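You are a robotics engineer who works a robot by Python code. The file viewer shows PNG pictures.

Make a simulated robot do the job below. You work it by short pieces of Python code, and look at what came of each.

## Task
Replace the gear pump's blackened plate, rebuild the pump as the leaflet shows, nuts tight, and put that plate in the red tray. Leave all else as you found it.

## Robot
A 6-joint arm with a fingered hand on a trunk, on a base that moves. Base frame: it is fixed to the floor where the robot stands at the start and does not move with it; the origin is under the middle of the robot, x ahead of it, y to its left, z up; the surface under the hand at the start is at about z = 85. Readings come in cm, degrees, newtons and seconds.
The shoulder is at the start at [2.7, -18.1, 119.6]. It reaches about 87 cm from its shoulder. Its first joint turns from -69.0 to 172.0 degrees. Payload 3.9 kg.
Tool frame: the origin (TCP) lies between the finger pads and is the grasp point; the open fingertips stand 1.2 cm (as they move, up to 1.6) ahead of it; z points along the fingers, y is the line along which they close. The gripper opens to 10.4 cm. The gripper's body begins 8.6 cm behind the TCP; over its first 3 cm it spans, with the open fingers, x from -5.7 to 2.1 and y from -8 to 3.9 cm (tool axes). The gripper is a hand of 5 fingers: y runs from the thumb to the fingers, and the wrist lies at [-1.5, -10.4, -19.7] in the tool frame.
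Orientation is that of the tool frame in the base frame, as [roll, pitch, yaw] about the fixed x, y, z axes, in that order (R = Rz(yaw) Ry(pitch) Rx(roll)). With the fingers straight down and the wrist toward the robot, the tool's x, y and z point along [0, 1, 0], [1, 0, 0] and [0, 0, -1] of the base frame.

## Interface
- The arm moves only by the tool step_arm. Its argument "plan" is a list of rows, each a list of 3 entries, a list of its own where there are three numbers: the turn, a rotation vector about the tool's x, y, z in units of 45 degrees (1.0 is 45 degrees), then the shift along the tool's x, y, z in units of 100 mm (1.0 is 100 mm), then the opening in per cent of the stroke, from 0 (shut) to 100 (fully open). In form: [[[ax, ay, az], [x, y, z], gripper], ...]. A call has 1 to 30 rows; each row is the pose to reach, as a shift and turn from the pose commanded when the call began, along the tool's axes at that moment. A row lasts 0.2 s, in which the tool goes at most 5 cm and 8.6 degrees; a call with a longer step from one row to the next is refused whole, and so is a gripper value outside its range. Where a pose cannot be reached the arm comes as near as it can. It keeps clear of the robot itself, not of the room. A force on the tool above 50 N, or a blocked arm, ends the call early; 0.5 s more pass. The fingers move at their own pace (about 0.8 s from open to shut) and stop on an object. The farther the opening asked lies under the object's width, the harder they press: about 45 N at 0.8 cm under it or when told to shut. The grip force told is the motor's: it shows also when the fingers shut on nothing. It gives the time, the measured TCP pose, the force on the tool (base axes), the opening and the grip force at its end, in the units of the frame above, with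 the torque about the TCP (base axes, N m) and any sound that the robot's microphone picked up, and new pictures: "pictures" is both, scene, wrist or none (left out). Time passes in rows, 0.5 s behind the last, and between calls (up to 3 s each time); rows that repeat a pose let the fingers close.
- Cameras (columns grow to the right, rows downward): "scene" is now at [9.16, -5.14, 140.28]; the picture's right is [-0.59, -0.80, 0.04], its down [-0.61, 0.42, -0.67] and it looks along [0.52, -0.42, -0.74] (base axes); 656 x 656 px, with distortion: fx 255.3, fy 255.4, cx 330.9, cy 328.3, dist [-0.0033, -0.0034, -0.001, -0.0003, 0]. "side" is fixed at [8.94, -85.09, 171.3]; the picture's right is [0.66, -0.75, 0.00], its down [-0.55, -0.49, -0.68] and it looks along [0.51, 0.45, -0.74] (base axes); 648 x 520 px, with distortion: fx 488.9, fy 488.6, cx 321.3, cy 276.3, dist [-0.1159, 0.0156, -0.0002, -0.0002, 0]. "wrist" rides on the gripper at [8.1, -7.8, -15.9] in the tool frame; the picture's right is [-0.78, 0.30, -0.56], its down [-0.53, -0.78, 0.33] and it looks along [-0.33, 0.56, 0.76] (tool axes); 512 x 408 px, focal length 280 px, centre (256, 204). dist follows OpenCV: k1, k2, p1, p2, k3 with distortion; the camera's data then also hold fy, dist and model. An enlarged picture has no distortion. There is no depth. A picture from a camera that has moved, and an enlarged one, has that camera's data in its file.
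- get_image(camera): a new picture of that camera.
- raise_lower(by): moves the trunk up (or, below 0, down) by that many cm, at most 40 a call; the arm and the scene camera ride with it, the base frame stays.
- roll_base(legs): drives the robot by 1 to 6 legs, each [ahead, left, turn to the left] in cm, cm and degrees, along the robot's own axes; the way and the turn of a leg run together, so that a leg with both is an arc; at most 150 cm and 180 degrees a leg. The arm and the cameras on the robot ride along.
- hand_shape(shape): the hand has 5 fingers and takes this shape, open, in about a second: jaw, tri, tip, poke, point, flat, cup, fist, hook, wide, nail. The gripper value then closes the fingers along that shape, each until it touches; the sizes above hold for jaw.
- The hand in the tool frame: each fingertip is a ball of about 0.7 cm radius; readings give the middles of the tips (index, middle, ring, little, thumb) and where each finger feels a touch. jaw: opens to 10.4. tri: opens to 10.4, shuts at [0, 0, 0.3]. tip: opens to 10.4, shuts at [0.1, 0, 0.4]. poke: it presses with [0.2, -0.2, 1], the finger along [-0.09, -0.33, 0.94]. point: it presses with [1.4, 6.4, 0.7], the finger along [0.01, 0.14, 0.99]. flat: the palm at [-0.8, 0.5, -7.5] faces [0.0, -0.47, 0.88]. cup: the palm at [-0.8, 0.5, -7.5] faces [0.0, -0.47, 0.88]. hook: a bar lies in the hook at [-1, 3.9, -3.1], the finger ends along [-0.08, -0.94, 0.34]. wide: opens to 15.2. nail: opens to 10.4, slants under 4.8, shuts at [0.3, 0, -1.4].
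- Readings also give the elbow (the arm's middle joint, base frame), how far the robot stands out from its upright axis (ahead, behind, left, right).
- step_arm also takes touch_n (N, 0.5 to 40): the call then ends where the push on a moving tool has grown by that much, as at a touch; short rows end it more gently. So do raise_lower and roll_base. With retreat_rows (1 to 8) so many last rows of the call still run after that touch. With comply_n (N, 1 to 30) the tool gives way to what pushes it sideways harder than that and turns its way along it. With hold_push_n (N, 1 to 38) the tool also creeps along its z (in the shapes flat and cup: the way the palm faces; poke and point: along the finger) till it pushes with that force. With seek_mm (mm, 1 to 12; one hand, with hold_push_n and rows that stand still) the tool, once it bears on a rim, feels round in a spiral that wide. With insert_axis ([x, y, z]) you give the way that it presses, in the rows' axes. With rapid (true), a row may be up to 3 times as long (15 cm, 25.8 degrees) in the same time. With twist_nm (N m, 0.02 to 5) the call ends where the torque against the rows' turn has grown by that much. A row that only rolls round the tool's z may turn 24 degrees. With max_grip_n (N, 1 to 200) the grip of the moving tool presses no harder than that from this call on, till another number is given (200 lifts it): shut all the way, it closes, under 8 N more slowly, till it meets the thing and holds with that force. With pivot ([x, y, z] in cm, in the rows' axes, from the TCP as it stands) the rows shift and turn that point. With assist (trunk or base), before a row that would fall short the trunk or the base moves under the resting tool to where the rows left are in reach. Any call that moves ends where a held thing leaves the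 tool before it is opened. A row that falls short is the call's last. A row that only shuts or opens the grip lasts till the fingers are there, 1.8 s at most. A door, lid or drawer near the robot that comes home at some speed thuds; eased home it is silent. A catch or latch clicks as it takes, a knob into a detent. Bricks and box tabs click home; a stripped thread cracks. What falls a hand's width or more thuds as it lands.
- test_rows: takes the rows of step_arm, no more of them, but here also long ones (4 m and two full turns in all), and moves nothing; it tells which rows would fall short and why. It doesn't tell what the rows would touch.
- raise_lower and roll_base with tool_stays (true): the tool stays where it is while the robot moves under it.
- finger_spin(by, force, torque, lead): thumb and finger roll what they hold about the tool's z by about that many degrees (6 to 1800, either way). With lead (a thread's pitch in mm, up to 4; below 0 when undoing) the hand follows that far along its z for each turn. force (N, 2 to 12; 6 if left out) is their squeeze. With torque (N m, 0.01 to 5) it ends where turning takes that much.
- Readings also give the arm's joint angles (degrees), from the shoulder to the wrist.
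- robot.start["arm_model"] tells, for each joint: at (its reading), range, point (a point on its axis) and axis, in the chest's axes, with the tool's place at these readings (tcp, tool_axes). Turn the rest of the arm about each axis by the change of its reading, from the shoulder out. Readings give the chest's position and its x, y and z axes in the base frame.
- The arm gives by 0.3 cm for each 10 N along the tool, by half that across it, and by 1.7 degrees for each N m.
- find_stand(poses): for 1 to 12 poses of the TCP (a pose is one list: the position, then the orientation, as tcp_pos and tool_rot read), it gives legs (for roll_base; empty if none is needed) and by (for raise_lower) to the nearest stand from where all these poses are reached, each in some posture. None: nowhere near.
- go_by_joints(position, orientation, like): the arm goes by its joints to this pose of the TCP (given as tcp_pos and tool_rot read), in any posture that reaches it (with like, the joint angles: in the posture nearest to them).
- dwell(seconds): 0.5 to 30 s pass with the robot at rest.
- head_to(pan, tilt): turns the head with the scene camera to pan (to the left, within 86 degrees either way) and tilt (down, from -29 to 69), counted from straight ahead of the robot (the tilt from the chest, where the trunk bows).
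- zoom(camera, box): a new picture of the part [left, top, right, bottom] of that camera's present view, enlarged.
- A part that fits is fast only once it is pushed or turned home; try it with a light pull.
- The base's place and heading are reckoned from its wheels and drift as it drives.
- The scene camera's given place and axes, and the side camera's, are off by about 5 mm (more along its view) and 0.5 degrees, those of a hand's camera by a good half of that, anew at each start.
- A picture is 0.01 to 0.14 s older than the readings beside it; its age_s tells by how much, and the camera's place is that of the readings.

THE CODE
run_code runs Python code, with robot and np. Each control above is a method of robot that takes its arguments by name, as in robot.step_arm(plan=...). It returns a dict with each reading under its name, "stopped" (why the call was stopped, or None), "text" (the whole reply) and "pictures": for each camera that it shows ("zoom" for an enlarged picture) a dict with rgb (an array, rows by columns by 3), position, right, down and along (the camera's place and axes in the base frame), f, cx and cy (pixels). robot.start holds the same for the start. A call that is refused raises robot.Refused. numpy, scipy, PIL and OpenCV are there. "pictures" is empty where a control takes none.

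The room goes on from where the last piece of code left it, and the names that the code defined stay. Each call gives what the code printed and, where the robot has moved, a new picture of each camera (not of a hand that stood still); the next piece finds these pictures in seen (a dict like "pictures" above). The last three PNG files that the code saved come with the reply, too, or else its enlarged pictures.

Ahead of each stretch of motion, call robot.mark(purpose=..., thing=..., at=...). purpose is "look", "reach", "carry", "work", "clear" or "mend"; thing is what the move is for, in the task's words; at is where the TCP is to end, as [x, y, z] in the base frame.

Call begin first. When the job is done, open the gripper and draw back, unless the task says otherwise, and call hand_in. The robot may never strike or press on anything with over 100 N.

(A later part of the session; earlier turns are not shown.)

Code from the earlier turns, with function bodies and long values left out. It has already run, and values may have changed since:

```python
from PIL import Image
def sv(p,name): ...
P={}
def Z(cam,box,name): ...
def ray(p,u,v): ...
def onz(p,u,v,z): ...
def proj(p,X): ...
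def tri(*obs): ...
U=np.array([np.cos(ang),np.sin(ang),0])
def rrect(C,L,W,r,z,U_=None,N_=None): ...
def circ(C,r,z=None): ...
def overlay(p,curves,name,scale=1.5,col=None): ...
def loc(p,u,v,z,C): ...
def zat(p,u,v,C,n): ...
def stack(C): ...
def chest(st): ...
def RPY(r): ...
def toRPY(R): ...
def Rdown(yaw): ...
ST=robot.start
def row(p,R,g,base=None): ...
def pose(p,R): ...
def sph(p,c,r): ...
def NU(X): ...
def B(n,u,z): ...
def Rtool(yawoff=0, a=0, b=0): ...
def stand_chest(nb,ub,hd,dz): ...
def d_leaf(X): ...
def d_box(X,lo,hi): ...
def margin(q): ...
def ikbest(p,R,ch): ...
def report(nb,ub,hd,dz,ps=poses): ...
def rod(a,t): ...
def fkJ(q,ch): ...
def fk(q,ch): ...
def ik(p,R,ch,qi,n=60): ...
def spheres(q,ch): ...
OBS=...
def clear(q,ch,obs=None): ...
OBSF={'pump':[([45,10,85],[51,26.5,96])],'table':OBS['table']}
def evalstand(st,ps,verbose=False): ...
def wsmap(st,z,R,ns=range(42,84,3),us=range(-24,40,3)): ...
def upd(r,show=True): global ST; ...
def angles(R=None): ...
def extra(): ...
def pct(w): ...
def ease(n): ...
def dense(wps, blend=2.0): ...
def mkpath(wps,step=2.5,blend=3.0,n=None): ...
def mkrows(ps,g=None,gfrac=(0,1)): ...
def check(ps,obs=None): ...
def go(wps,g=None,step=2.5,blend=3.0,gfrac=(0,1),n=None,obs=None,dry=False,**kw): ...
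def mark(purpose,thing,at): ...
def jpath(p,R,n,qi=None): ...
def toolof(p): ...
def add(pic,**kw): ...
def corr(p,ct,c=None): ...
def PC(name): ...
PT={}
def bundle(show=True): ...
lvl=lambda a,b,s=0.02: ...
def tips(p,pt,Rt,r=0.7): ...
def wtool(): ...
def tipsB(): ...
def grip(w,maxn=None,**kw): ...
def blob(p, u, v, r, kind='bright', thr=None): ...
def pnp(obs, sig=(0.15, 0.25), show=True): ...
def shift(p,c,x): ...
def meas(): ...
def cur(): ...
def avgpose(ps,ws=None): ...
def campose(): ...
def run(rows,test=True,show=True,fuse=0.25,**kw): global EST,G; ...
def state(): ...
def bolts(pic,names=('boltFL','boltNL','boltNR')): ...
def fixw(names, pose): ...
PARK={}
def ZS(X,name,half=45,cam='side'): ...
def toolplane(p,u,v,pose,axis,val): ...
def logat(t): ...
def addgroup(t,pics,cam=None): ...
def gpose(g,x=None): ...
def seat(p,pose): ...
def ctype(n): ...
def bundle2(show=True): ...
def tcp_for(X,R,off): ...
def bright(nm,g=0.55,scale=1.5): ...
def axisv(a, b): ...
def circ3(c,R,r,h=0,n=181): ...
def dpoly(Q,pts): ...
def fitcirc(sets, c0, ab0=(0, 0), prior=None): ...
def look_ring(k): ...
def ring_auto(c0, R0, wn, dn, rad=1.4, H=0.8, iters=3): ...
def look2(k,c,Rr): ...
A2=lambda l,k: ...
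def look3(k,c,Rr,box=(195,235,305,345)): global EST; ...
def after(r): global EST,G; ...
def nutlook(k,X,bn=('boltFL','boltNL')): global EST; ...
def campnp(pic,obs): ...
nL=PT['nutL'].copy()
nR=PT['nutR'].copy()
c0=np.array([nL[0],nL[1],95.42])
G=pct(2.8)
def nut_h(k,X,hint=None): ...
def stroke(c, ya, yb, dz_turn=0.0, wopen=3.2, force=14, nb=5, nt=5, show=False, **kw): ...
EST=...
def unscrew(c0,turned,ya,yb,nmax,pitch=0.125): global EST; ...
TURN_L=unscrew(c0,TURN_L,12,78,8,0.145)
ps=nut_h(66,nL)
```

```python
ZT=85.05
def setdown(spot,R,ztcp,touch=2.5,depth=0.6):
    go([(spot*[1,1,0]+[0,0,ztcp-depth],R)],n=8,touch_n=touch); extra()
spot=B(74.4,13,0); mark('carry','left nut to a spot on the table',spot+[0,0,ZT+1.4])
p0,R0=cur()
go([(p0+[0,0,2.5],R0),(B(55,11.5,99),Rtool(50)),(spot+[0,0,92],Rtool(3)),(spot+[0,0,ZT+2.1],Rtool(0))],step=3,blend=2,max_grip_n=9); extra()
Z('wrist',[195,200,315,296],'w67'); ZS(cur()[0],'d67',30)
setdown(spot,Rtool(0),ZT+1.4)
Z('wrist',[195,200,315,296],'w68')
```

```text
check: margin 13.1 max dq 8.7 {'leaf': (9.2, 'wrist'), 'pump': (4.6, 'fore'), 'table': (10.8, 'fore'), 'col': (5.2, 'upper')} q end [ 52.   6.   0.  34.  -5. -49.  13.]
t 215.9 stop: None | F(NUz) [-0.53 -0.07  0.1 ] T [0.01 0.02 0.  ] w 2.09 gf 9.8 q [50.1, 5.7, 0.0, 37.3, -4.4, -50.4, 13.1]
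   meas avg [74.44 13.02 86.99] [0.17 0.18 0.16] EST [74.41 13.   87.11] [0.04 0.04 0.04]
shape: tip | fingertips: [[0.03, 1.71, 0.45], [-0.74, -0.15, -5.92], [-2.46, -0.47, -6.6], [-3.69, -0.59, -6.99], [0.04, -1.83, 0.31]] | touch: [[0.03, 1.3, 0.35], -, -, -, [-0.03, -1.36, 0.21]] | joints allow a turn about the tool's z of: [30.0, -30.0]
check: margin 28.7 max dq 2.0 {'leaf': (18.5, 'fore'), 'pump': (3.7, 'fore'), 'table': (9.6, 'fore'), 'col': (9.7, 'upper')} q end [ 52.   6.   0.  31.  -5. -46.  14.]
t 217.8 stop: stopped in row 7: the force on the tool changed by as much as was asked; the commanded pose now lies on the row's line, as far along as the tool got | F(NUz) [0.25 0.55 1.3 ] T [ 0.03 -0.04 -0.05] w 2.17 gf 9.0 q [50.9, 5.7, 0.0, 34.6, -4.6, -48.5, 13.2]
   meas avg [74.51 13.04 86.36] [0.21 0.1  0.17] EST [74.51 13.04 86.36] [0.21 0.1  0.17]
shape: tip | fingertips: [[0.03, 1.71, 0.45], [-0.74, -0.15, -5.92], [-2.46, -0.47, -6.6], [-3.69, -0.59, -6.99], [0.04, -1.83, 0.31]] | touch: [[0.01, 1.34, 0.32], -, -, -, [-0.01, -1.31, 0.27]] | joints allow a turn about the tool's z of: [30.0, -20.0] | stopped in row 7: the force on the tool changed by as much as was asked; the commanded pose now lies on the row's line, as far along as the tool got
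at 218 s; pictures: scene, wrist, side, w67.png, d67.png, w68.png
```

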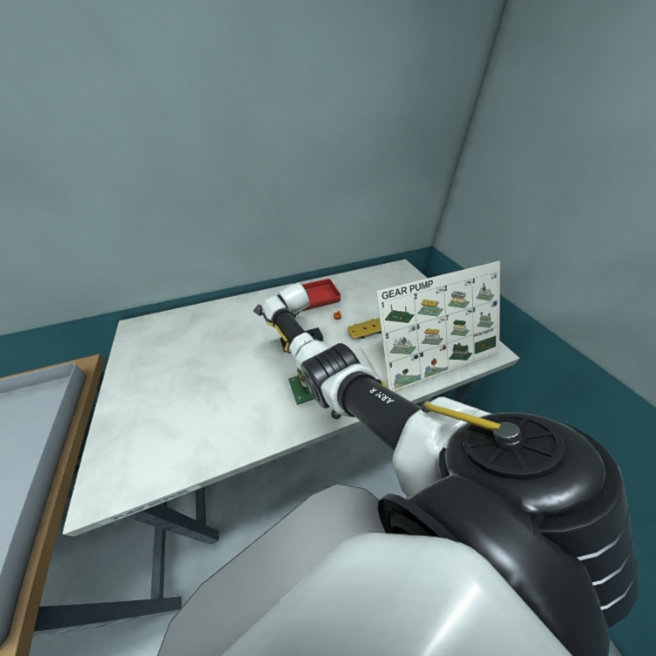

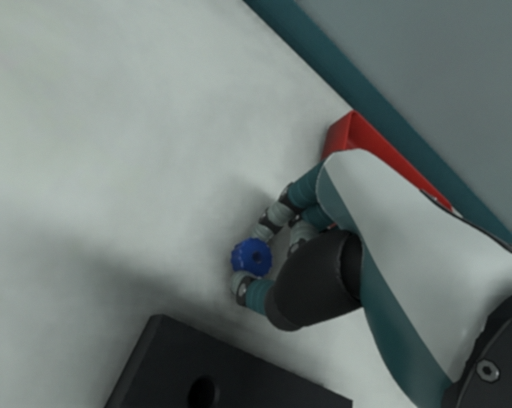

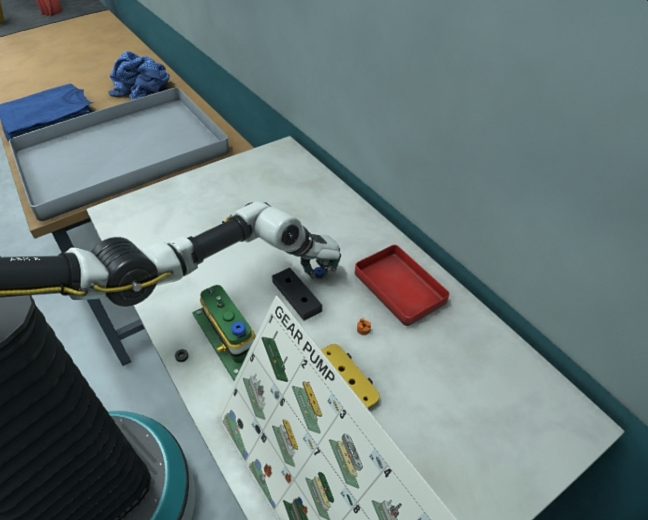

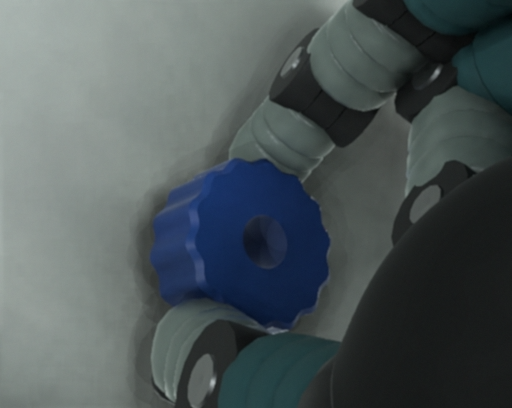

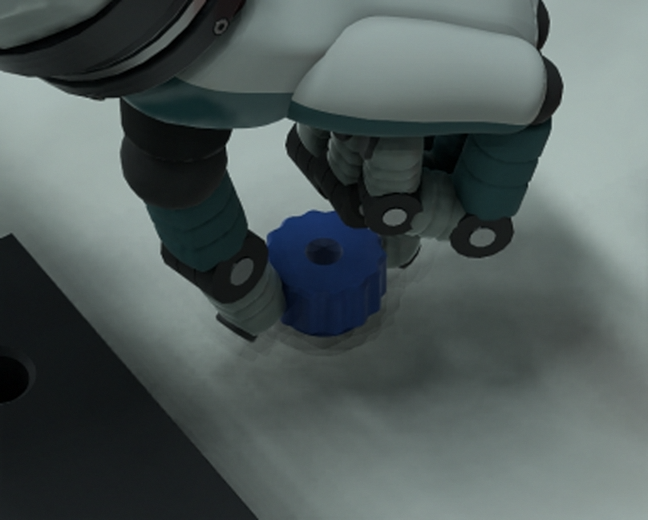

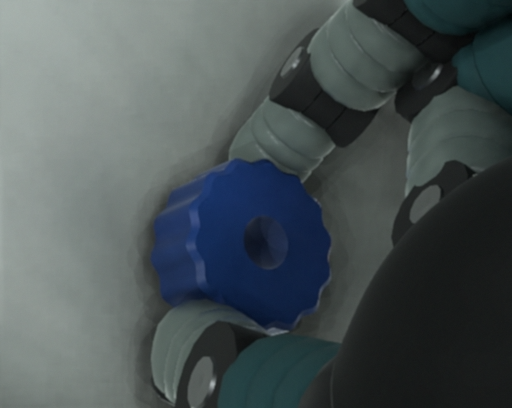

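```python
def release(w0,w1,up=2.6,thing=''):
    global G
    p0,R0=cur(); mark('clear',thing,p0+[0,0,up]); G=pct(w0)
    run([row(p0,R0,pct(w0+(w1-w0)*0.5)),row(p0,R0,pct(w1))]+[row(p0+[0,0,up*t],R0,pct(w1)) for t in (0.08,0.45,1)])
_sph0=spheres
def spheres(q,ch):
    S=_sph0(q,ch); pt,Rt,_=fk(q,ch)
    return S+[(pt+Rt@np.array(x),r,'palm') for x,r in [((-4,3,-6.5),2),((-4,0,-9.5),2),((-3.6,-4,-12),2.3),((0.5,5,-6),1.8),((-3,4.6,-6),1.8),((0,-4.5,-6),2)]]
PARK['nutL']=cur()
ch=chest(ST); q=np.array([0,30,0,125,10,-90,30.])
for y in (-75,-60,-45,-30,-15,0,15,30,45):
    q,e=ik(np.array([nR[0],nR[1],95.6]),Rtool(y),ch,q); print(y,np.round(q),round(e,2),clear(q,ch,OBSF))
release(2.1,3.6,2.8,'left nut')
Z('wrist',[170,190,310,302],'w69')
```

```text
-75 [  17.    5.    0.  104.  -36. -115.   71.] 0.0 {'leaf': (2.8, 'palm'), 'pump': (3.6, 'palm'), 'table': (12.9, 'fore'), 'col': (-0.3, 'elbow')}
-60 [  13.    6.    0.  111.  -31. -109.   60.] 0.0 {'leaf': (2.7, 'palm'), 'pump': (3.6, 'palm'), 'table': (13.2, 'fore'), 'col': (-0.3, 'elbow')}
-45 [   9.   10.    0.  116.  -22. -104.   51.] 0.0 {'leaf': (2.9, 'palm'), 'pump': (3.6, 'palm'), 'table': (13.9, 'fore'), 'col': (1.3, 'elbow')}
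-30 [  4.  16.   0. 121. -10. -99.  43.] 0.0 {'leaf': (3.1, 'palm'), 'pump': (3.6, 'palm'), 'table': (14.4, 'palm'), 'col': (4.0, 'upper')}
-15 [ -0.  26.   0. 125.   4. -93.  39.] 0.0 {'leaf': (3.9, 'palm'), 'pump': (3.7, 'palm'), 'table': (14.4, 'palm'), 'col': (7.2, 'upper')}
0 [ -6.  38.   0. 127.  19. -83.  35.] 0.0 {'leaf': (3.8, 'palm'), 'pump': (3.7, 'palm'), 'table': (14.4, 'palm'), 'col': (11.1, 'upper')}
15 [-11.  52.   0. 127.  34. -70.  30.] 0.0 {'leaf': (4.0, 'palm'), 'pump': (3.7, 'palm'), 'table': (14.4, 'palm'), 'col': (14.6, 'upper')}
30 [-14.  63.   0. 125.  49. -57.  18.] 0.0 {'leaf': (3.2, 'palm'), 'pump': (3.6, 'palm'), 'table': (14.4, 'palm'), 'col': (17.2, 'upper')}
45 [-12.  67.   0. 121.  66. -53.  -2.] 0.0 {'leaf': (2.4, 'palm'), 'pump': (3.7, 'palm'), 'table': (14.4, 'palm'), 'col': (18.1, 'upper')}
t 219.9 stop: None | F(NUz) [ 0.1  -0.03  0.2 ] T [ 0.04  0.03 -0.03] w 3.68 gf 0.1 q [49.7, 5.9, 0.0, 41.9, -4.0, -54.6, 12.5]
   meas avg [74.38 13.04 89.16] [0.2  0.17 0.19] EST [74.48 13.04 89.16] [0.21 0.12 0.17]
at 220 s; pictures: scene, wrist, side, w69.png
```

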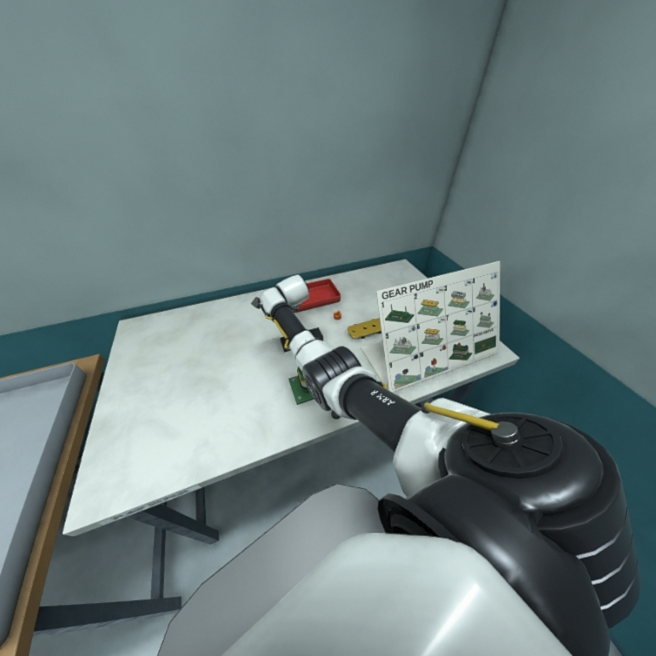

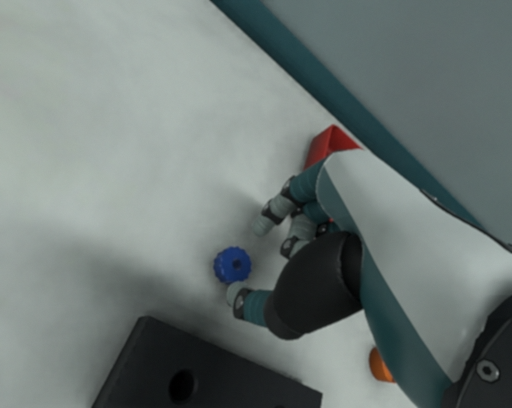

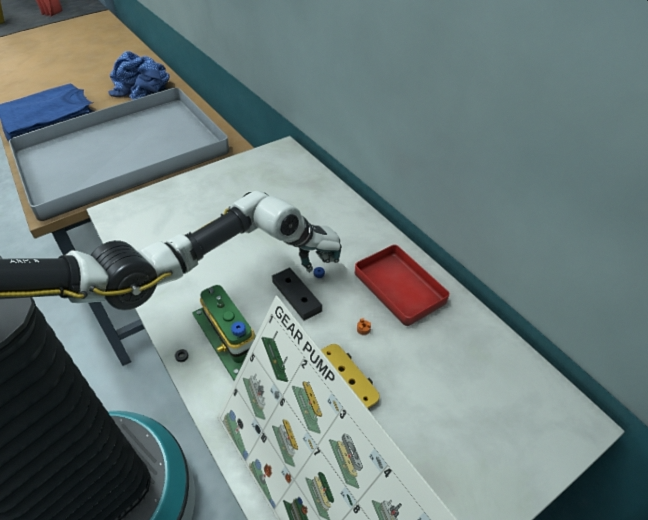

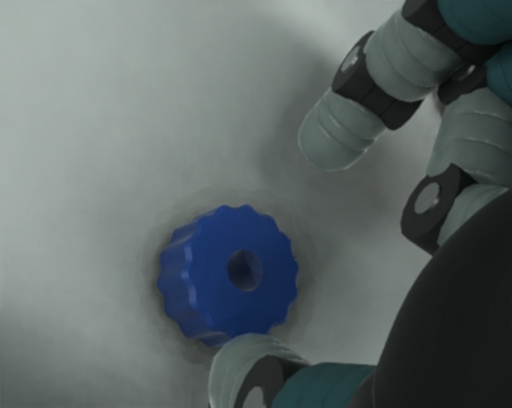

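```python
cR=np.array([nR[0],nR[1],95.42]); mark('reach','right nut',cR)
go([(B(68,15,96),Rtool(-12)),(cR+[0,0,4.2],Rtool(-55)),(cR,Rtool(-58))],g=pct(3.8),step=3,blend=3)
Z('wrist',[195,200,315,296],'w70')
print('nut in tool',toolplane(PC('w70'),258,235,toolof(P['w70']),2,-0.35))
```

```text
check: margin 3.0 max dq 7.1 {'leaf': (2.5, 'palm'), 'pump': (3.4, 'palm'), 'table': (8.2, 'palm'), 'col': (-0.2, 'elbow')} q end [  12.    7.    0.  111.  -30. -108.   59.]
t 224.5 stop: None | F(NUz) [-0.04 -0.92 -0.3 ] T [ 0.02 -0.01  0.02] w 3.73 gf 0.1 q [12.3, 6.6, 0.0, 111.6, -29.9, -108.2, 58.6]
   meas avg [48.43 24.03 95.53] [-57.87   0.07  -0.34] EST [48.43 24.1  95.45] [-57.97   0.02  -0.09]
nut in tool [ 0.12 -0.   -0.35]
at 225 s; pictures: scene, wrist, side, w70.png
```

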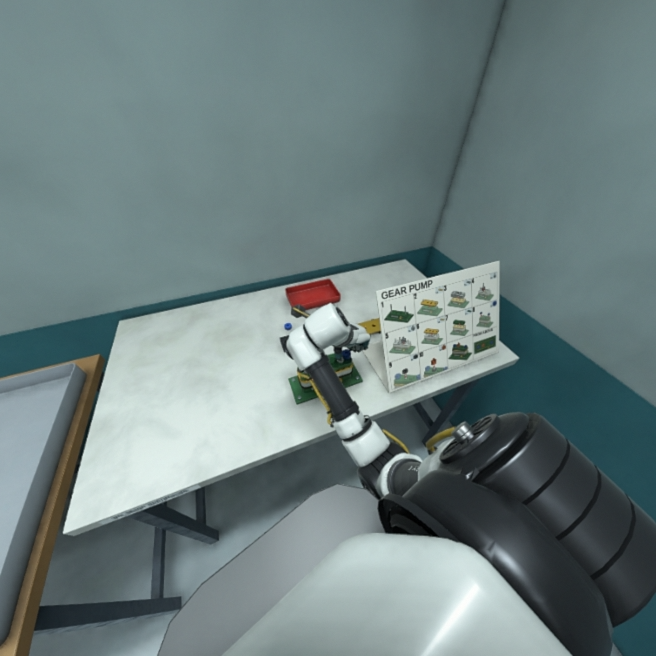

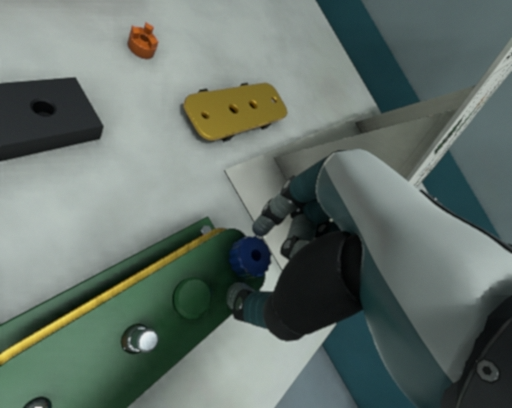

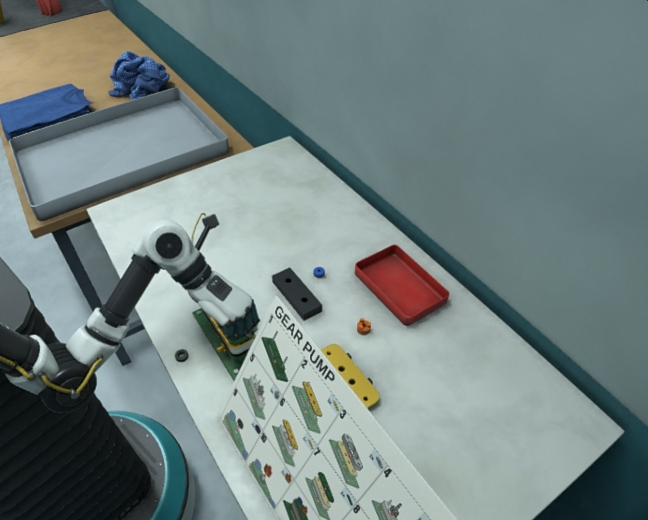

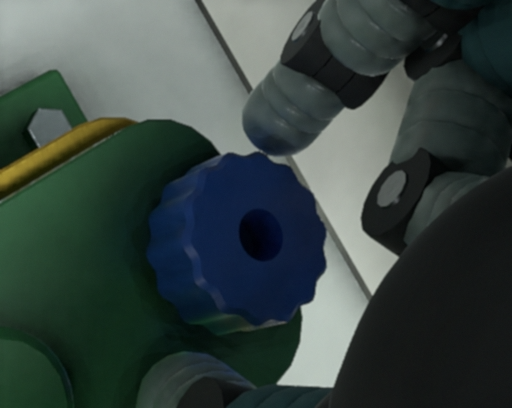

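```python
Z('wrist',[170,65,300,169],'w71'); Z('wrist',[212,20,512,260],'w72'); Z('wrist',[0,250,198,408],'w73'); Z('wrist',[0,10,170,146],'w74'); P70=toolof(P['w70']); T70=ST['t']
mark('work','loosen the right nut',cR)
grip(0,28); extra(); Z('wrist',[195,200,315,296],'w75')
for y in (-55,-51,-45):
    go([(cR,Rtool(y))],n=2)
Z('wrist',[195,200,315,296],'w76')
Image.fromarray(np.hstack([P[k]['rgb'][120:350,130:360] for k in ('w75','w76')])).resize((920,460)).save('cmp.png'); sv(P['w71'],'w71.png'); sv(P['w72'],'w72.png')
```

```text
t 226.1 stop: None | F(NUz) [1.8  0.56 0.8 ] T [-0.04 -0.03  0.06] w 2.01 gf 19.7 q [12.3, 6.6, 0.0, 111.6, -30.0, -108.2, 58.6]
   meas avg [48.42 24.13 95.51] [-57.85   0.02  -0.33] EST [48.43 24.1  95.45] [-57.97   0.02  -0.09]
mean force: [0.24, -0.52, 0.15] | shape: tip | fingertips: [[0.02, 1.71, 0.43], [-0.93, -0.37, -5.3], [-2.46, -0.68, -6.12], [-3.53, -0.79, -6.72], [-0.02, -1.75, 0.29]] | touch: [[-0.13, 1.35, 0.47], -, -, -, [0.07, -1.29, 0.3]] | joints allow a turn about the tool's z of: [10.0, -170.0]
check: margin 7.9 max dq 1.1 {'leaf': (2.8, 'palm'), 'pump': (3.4, 'palm'), 'table': (13.3, 'fore'), 'col': (-0.1, 'elbow')} q end [  12.    7.    0.  112.  -29. -106.   57.]
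t 227.0 stop: None | F(NUz) [-0.36  1.75  1.3 ] T [-0.01  0.    0.02] w 2.13 gf 12.5 q [11.5, 7.1, 0.0, 112.5, -28.8, -107.1, 56.9]
   meas avg [48.43 24.14 95.47] [-55.29   0.01  -0.11] EST [48.42 24.12 95.43] [-55.07   0.    -0.03]
check: margin 9.1 max dq 1.3 {'leaf': (2.9, 'palm'), 'pump': (3.4, 'palm'), 'table': (13.5, 'fore'), 'col': (0.2, 'elbow')} q end [  11.    8.    0.  113.  -26. -105.   54.]
t 228.0 stop: None | F(NUz) [ 0.62  2.73 -0.9 ] T [-0.05  0.02 -0.02] w 2.09 gf 27.8 q [10.3, 7.9, 0.0, 114.2, -26.7, -105.7, 54.2]
   meas avg [48.42 24.11 95.52] [-51.16   0.03  -0.05] EST [48.42 24.12 95.44] [-51.04   0.01  -0.01]
check: margin 10.7 max dq 2.0 {'leaf': (2.9, 'palm'), 'pump': (3.4, 'palm'), 'table': (13.7, 'fore'), 'col': (0.7, 'elbow')} q end [   9.   10.    0.  116.  -23. -103.   51.]
t 228.9 stop: None | F(NUz) [0.04 1.33 2.  ] T [-0.05  0.02 -0.03] w 1.89 gf 20.8 q [8.6, 9.5, 0.0, 116.4, -23.0, -103.5, 50.5]
   meas avg [48.36 24.14 95.42] [-45.1    0.05   0.22] EST [48.41 24.12 95.42] [-45.03   0.01   0.05]
at 229 s; pictures: scene, wrist, side, cmp.png, w71.png, w72.png
```

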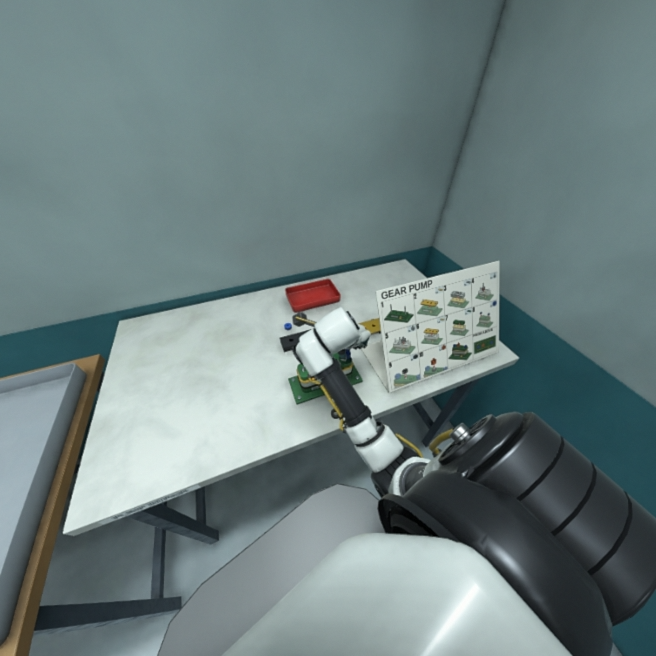

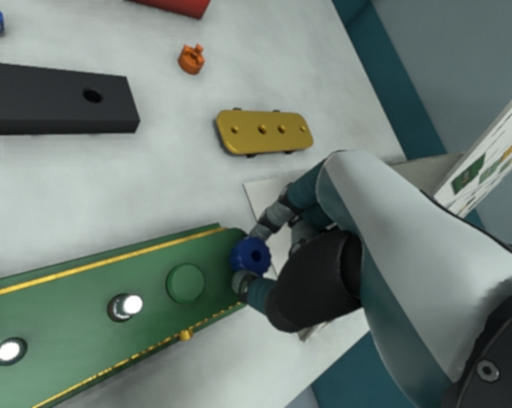

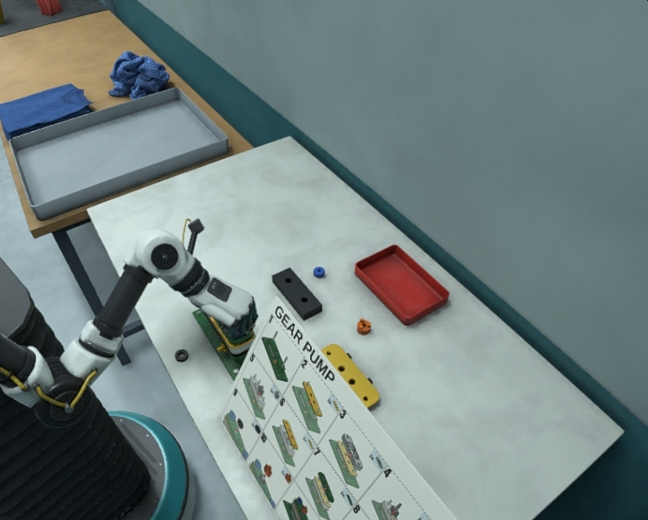

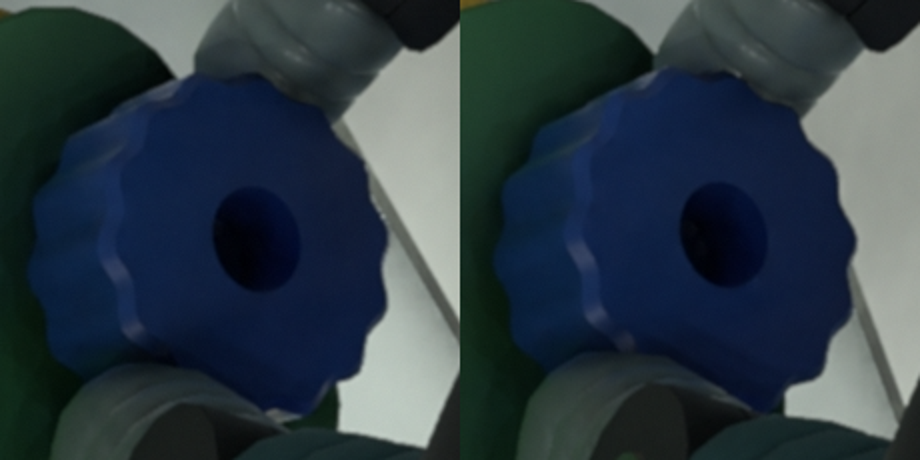

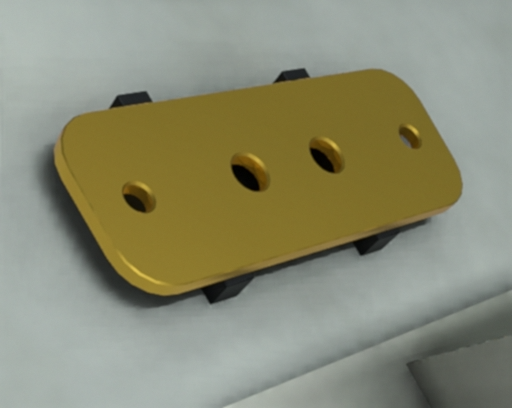

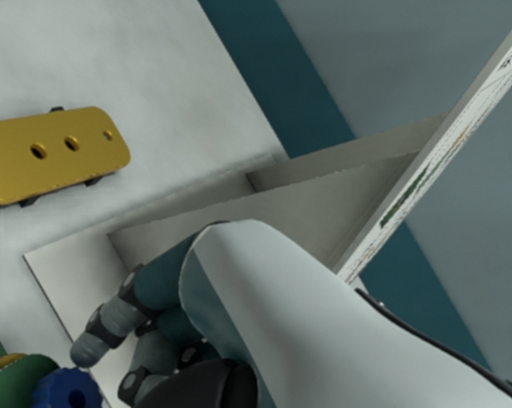

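```python
mark('work','unscrew the right nut',cR+[0,0,0.8])
go([(cR,Rtool(25))],n=7,max_grip_n=14)
TURN_R=83
def unscrew(c0,turned,ya,yb,nmax,pitch=0.145,nb=6,nt=6):
    global EST
    for i in range(nmax):
        c=c0+[0,0,pitch*turned/360]; pull=0.28 if turned>800 else 0.04
        r,m=stroke(c,ya,yb,dz_turn=pull,nb=nb,nt=nt); turned+=yb-ya
        if not r['stopped']: EST=(c+[0,0,pull],Rtool(yb))
        if r['stopped'] or (pull>0.1 and r['ft_force'][2]>-1.3): print('free?'); break
    return turned
TURN_R=unscrew(cR,TURN_R,-58,25,5)
print(TURN_R); Z('wrist',[195,200,315,296],'w77'); ZS(cur()[0],'d77',30)
```

```text
check: margin 13.1 max dq 15.1 {'leaf': (2.9, 'palm'), 'pump': (3.4, 'palm'), 'table': (14.1, 'fore'), 'col': (1.8, 'elbow')} q end [-12.  57.   0. 125.  43. -63.  21.]
t 230.8 stop: None | F(NUz) [ 3.13  1.65 -0.9 ] T [-0.02  0.05  0.02] w 2.05 gf 14.1 q [-12.4, 58.2, 0.0, 125.9, 43.1, -62.5, 22.5]
   meas avg [48.34 24.13 95.45] [24.9  -0.05 -0.33] EST [48.42 24.12 95.42] [25. -0. -0.]
t 235.7 None z 95.46 cmd 95.49 NU [48.29 24.17] yaw 25.1 F [-0.39  1.24 -1.  ] Tz 0.0 w 2.18 gf 13.8
t 240.6 None z 95.44 cmd 95.53 NU [48.35 24.06] yaw 25.3 F [ 1.8   2.11 -0.2 ] Tz -0.02 w 1.92 gf 13.7
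t 245.5 None z 95.61 cmd 95.56 NU [48.22 24.03] yaw 24.9 F [3.68 1.4  0.7 ] Tz -0.03 w 2.13 gf 13.8
t 250.8 None z 95.67 cmd 95.59 NU [48.35 24.02] yaw 24.8 F [-2.41  1.05  1.3 ] Tz -0.03 w 2.08 gf 14.1
t 255.3 None z 95.43 cmd 95.63 NU [48.31 23.81] yaw 25.1 F [-2.04 -3.39 -1.2 ] Tz -0.03 w 2.04 gf 13.6
498
at 255 s; pictures: scene, wrist, side, w77.png, d77.png
```

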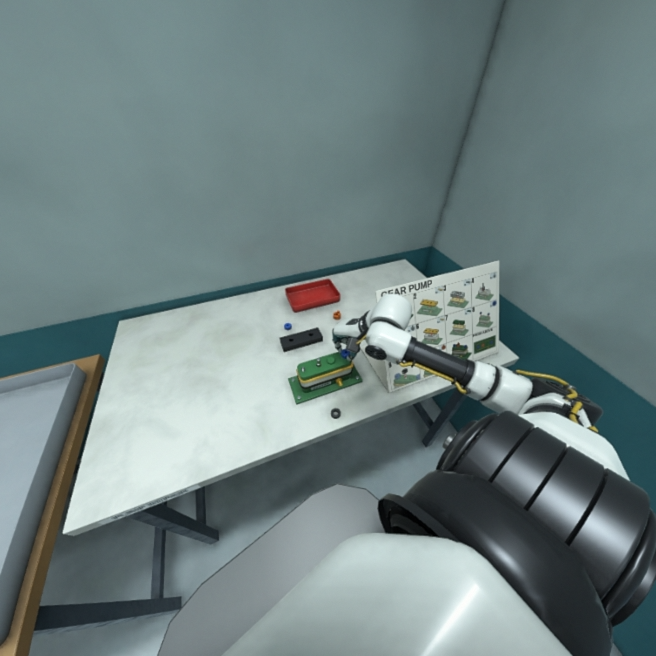

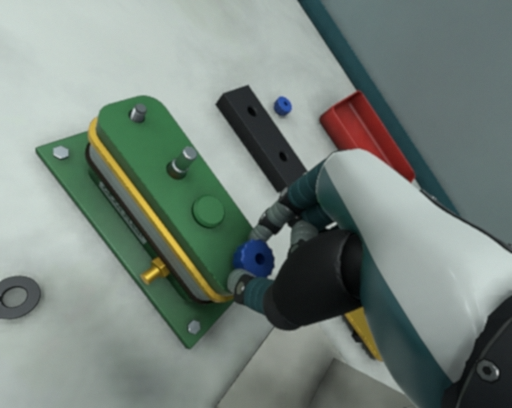

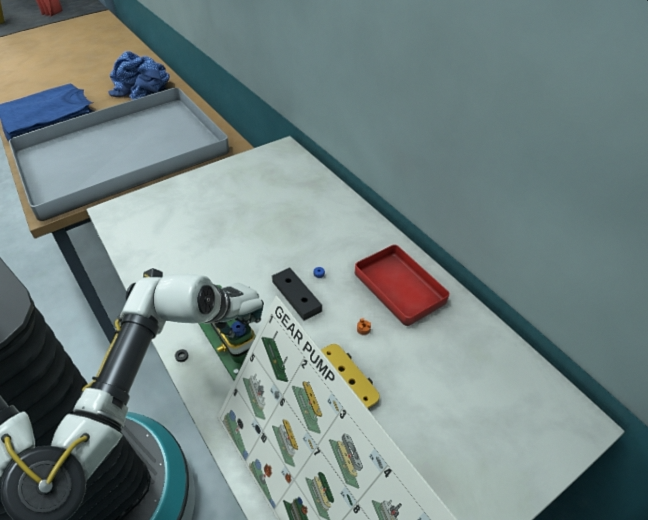

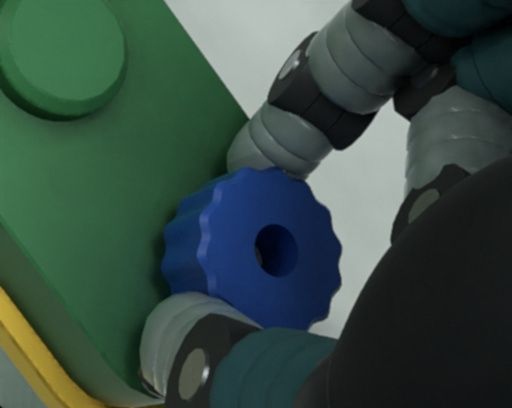

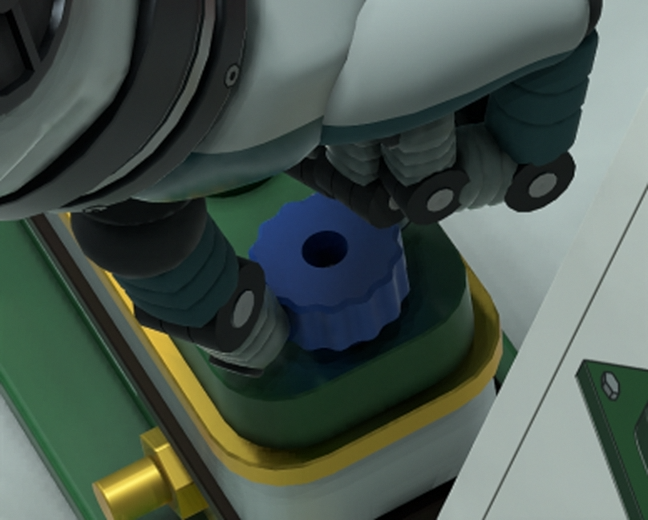

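```python
import inspect
print(OBS,OBSF); print({k:np.round(NU(v),2) for k,v in PT.items()})
Z('wrist',[0,0,512,408],'w100'); ZS(B(48.4,20,94),'d100',60)
```

```text
{'stud': [([47.6, 11.5, 85], [48.5, 12.4, 95.6]), ([47.6, 24, 85], [48.5, 24.9, 95.6]), ([45, 10, 85], [51, 26.5, 89.5])], 'gear': [([64, 11, 85], [68, 14.7, 95.5]), ([64, 17.7, 85], [68, 21.7, 92.5])], 'table': [([33.3, -45, 82], [101, 80, 85.2])]} {'pump': [([45, 10, 85], [51, 26.5, 96])], 'table': [([33.3, -45, 82], [101, 80, 85.2])]}
{'boltFL': array([51.56,  8.66, 86.37]), 'boltNL': array([45.15,  8.7 , 86.37]), 'boltNR': array([45.24, 26.91, 86.37]), 'boss': array([48.47, 19.56, 94.41]), 'holdL': array([66.5 , 12.25, 87.33]), 'holdR': array([66.47, 19.2 , 87.33]), 'hold_c1': array([68.96,  8.76, 87.33]), 'hold_c2': array([68.94, 22.73, 87.33]), 'hold_c3': array([64.01, 22.73, 87.33]), 'hold_c3b': array([64.08, 22.76, 85.04]), 'nutL': array([48.36, 11.49, 95.77]), 'nutR': array([48.42, 24.12, 95.77]), 'p1': array([63.26, 33.8 , 86.78]), 'p2': array([63.28, 38.33, 86.78]), 'p3': array([63.29, 41.94, 86.78]), 'p4': array([63.32, 46.44, 86.78]), 'shaft': array([48.38, 16.  , 96.58]), 'ring': array([37.37, 16.74, 85.86])}
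at 255 s; pictures: w100.png, d100.png
```

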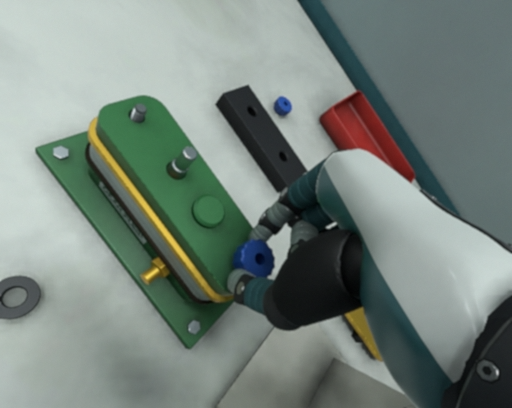

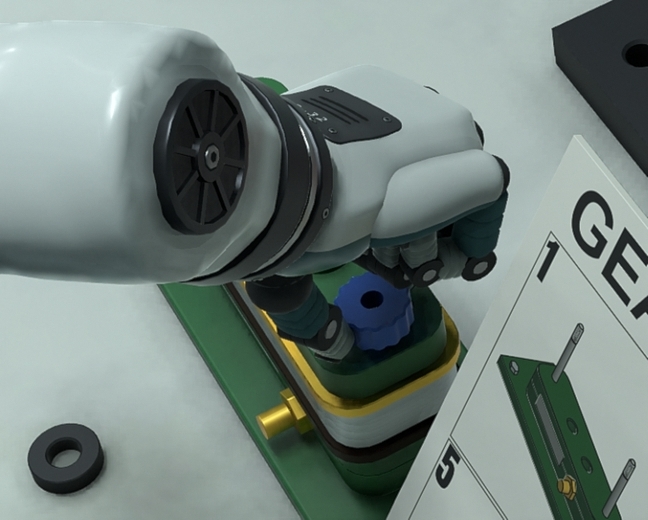

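```python
Z('wrist',[20,110,300,360],'w101')
o=bolts('w101',('boltNL','boltNR')); print(o)
pt,Rt,_=pnp(o)
print(NU(meas()[0]),NU(cur()[0]),NU(cR))
```

```text
[('w101', 'boltNL', np.float64(93.87290167865707), np.float64(68.56115107913669)), ('w101', 'boltNR', np.float64(311.0701754385965), np.float64(353.89181286549706))]
pnp [48.43 23.89 95.49] [25.1  -0.09 -0.37] by cam [48.38 23.86 95.41] read [48.42 24.12 95.63] res [ 0. -0.  0.  0.]
[48.24 23.76 95.44] [48.42 24.12 95.63] [48.42 24.12 95.42]
at 255 s; pictures: w101.png
```

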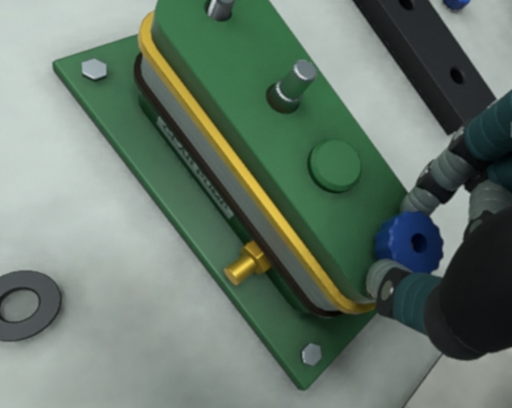

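```python
EST=(B(48.45,23.9,95.55),Rtool(25))
mark('work','right nut',cR+[0,0,0.4])
TURN_R=unscrew(cR+0.05*U,TURN_R,-58,25,4); print(TURN_R)
Z('wrist',[20,110,300,360],'w102')
o=bolts('w102',('boltNL','boltNR')); pt,Rt,_=pnp(o)
```

```text
t 260.4 None z 95.58 cmd 95.66 NU [48.49 24.2 ] yaw 24.9 F [ 0.26 -2.14 -0.3 ] Tz -0.04 w 2.18 gf 13.0
t 264.9 None z 95.69 cmd 95.69 NU [48.43 24.21] yaw 24.9 F [ 4.9  -0.26  0.  ] Tz -0.04 w 1.9 gf 14.0
t 270.3 None z 95.71 cmd 95.73 NU [48.39 24.19] yaw 25.0 F [ 3.34 -0.68 -0.6 ] Tz -0.04 w 2.21 gf 13.8
t 276.1 None z 95.77 cmd 95.76 NU [48.35 24.28] yaw 25.0 F [ 0.63 -1.93 -1.1 ] Tz -0.02 w 2.05 gf 9.9
830
pnp [48.41 24.26 95.77] [24.95  0.14 -0.01] by cam [48.36 24.35 95.73] read [48.42 24.17 95.76] res [-0. -0.  0. -0.]
at 276 s; pictures: scene, wrist, side, w102.png
```

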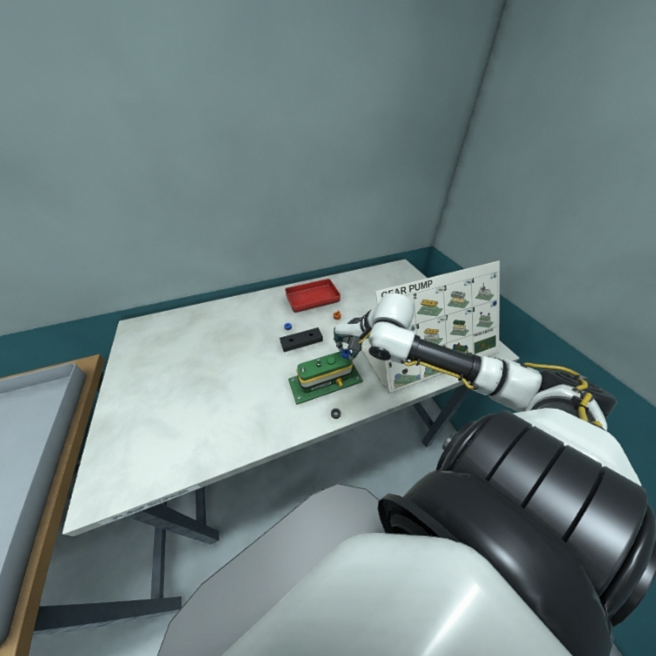

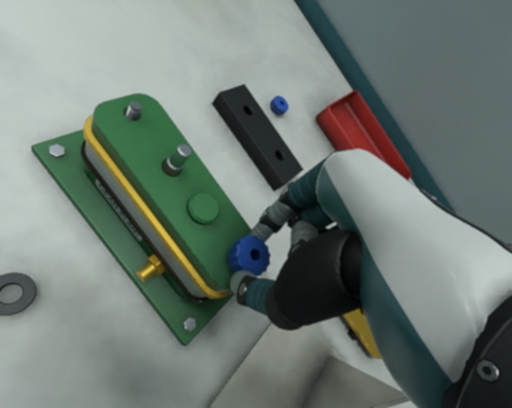

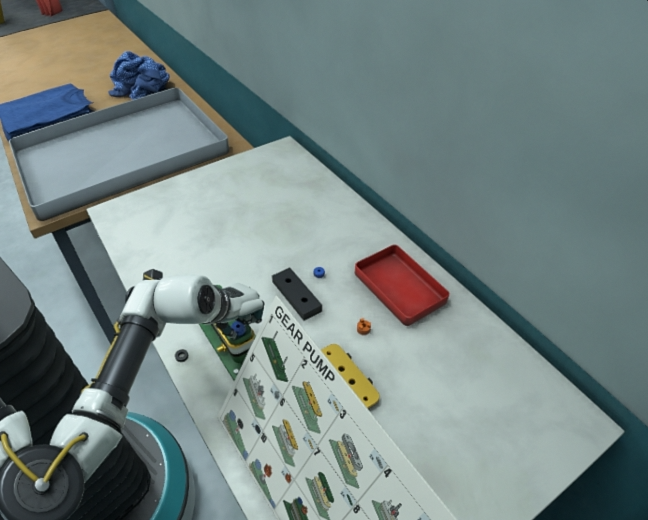

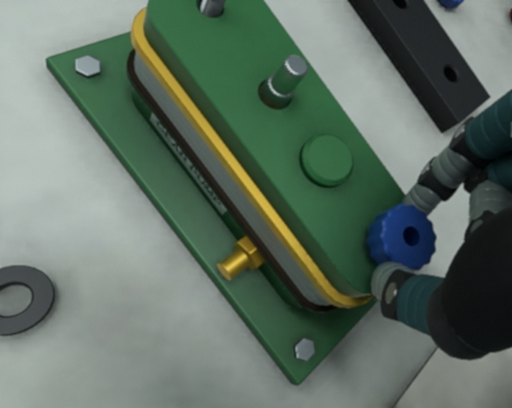

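```python
EST=(cur()[0]+0.07*U,cur()[1])
TURN_R=unscrew(cR+0.05*U,TURN_R,-58,25,6); print(TURN_R)
Z('wrist',[20,110,300,360],'w103'); ZS(B(48.4,24,95),'d103',25)
o=bolts('w103',('boltNL','boltNR')); pt,Rt,_=pnp(o)
```

```text
t 281.1 None z 95.92 cmd 96.03 NU [48.39 24.16] yaw 25.0 F [ 2.46 -1.27 -3.9 ] Tz -0.04 w 1.9 gf 14.4
t 285.5 None z 95.88 cmd 96.07 NU [48.37 24.17] yaw 24.9 F [ 1.06 -2.25 -3.8 ] Tz -0.02 w 2.07 gf 14.5
t 290.0 None z 95.9 cmd 96.1 NU [48.31 24.18] yaw 24.9 F [ 0.81  0.72 -4.3 ] Tz -0.03 w 2.09 gf 14.1
t 294.1 None z 95.92 cmd 96.13 NU [48.27 24.17] yaw 25.1 F [ 3.2  -0.02 -3.  ] Tz -0.03 w 2.08 gf 13.9
t 298.3 None z 96.07 cmd 96.17 NU [48.3  24.25] yaw 25.1 F [ 1.12  0.32 -5.1 ] Tz 0.0 w 2.37 gf 14.3
t 302.6 None z 96.06 cmd 96.2 NU [48.36 24.14] yaw 25.0 F [ 3.37 -1.72 -3.9 ] Tz -0.02 w 1.91 gf 14.1
1328
pnp [48.4  24.14 96.03] [25.05 -0.   -0.17] by cam [48.41 24.08 96.14] read [48.42 24.17 96.2 ] res [ 0.  0. -0. -0.]
at 303 s; pictures: scene, wrist, side, w103.png, d103.png
```

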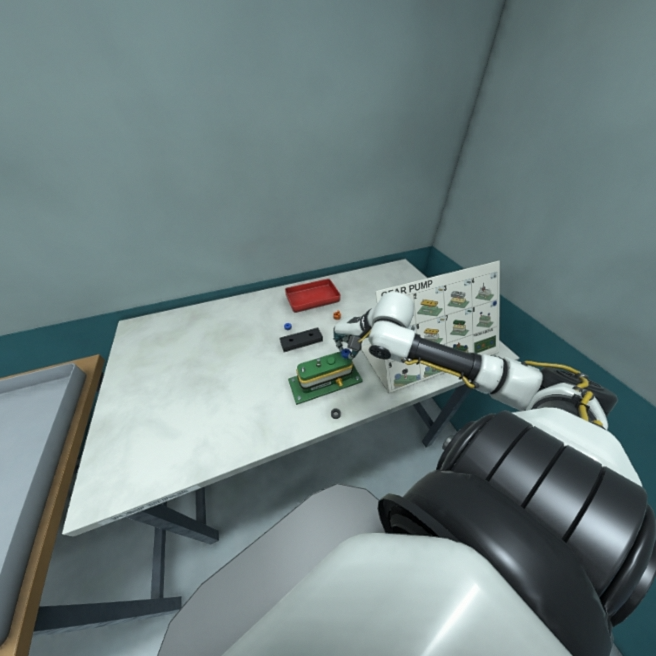

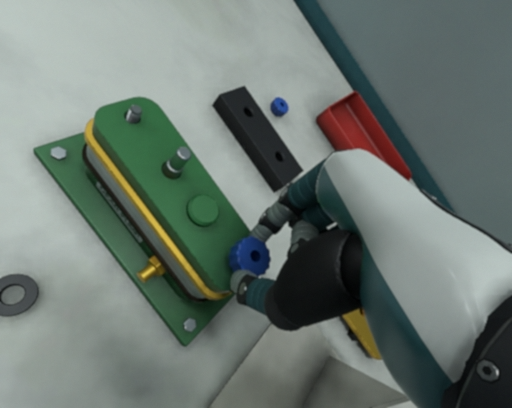

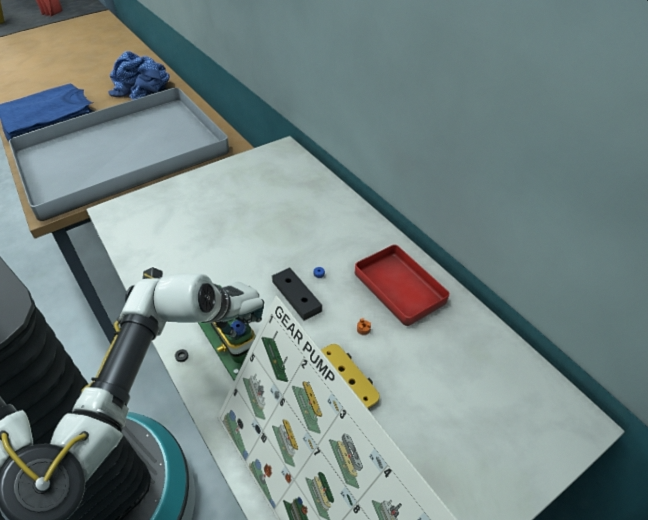

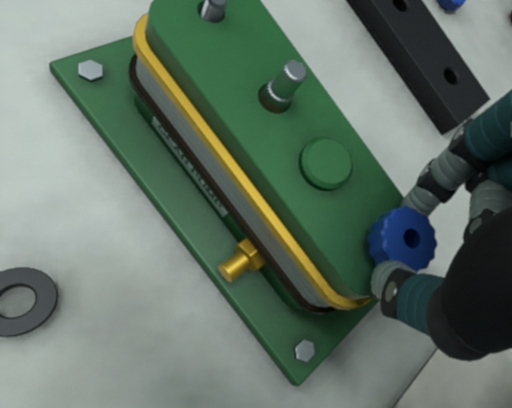

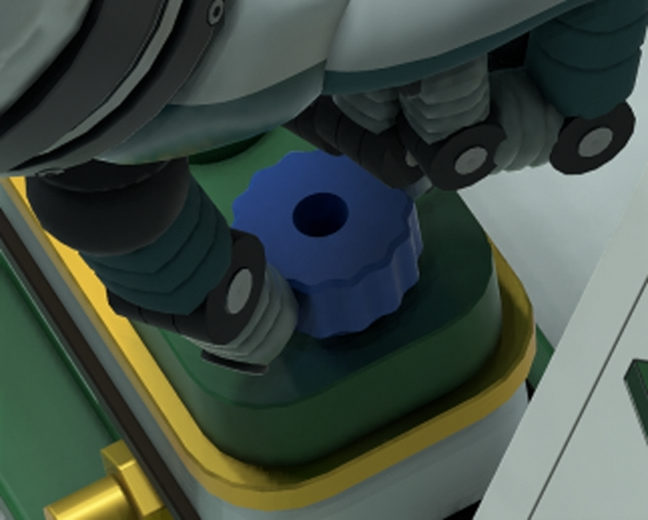

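```python
pd=PC('d103'); 
X,e=tri((pd,320,214),(PC('w103'),412,238)); print(NU(X),e)
for z in (95.77,96.0,96.2,96.3): print(z,proj(pd,B(48.42,24.12,z)),proj(PC('w103'),B(48.42,24.12,z)))
print(NU(onz(PC('d100'),372,299,96.0)), proj(PC('d100'),B(48.42,24.12,95.97)))
```

```text
[48.47 24.08 96.22] [0.04, 0.04]
95.77 [[323.27 232.5 ]] [[405.44 242.23]]
96.0 [[321.42 223.31]] [[408.44 241.23]]
96.2 [[319.81 215.28]] [[411.08 240.34]]
96.3 [[319.   211.26]] [[412.42 239.89]]
[48.43 24.15 96.  ] [[371.58 299.04]]
at 303 s; pictures: none, as the robot has not moved
```

```python
TURN_R=unscrew(cR+0.05*U-[0,0,0.03],TURN_R,-58,25,3); print(TURN_R)
ZS(B(48.4,24,95),'d104',25)
pd=PC('d104'); u,v=blob(P['d104'],320,205,45,'dark'); print(u,v,[ (z,proj(pd,B(48.42,24.12,z))) for z in (96.2,96.4,96.6)])
```

```text
t 307.1 None z 96.02 cmd 96.2 NU [48.46 24.15] yaw 24.9 F [ 1.06 -0.69 -3.7 ] Tz -0.03 w 2.03 gf 13.7
t 311.4 None z 96.41 cmd 96.24 NU [48.34 24.21] yaw 24.7 F [1.22 0.3  0.6 ] Tz 0.02 w 2.26 gf 13.5
free?
1494
311.2796086508754 200.63542739443872 [(96.2, array([[319.81, 215.28]])), (96.4, array([[318.19, 207.24]])), (96.6, array([[316.57, 199.16]]))]
at 311 s; pictures: scene, wrist, side, d104.png
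```

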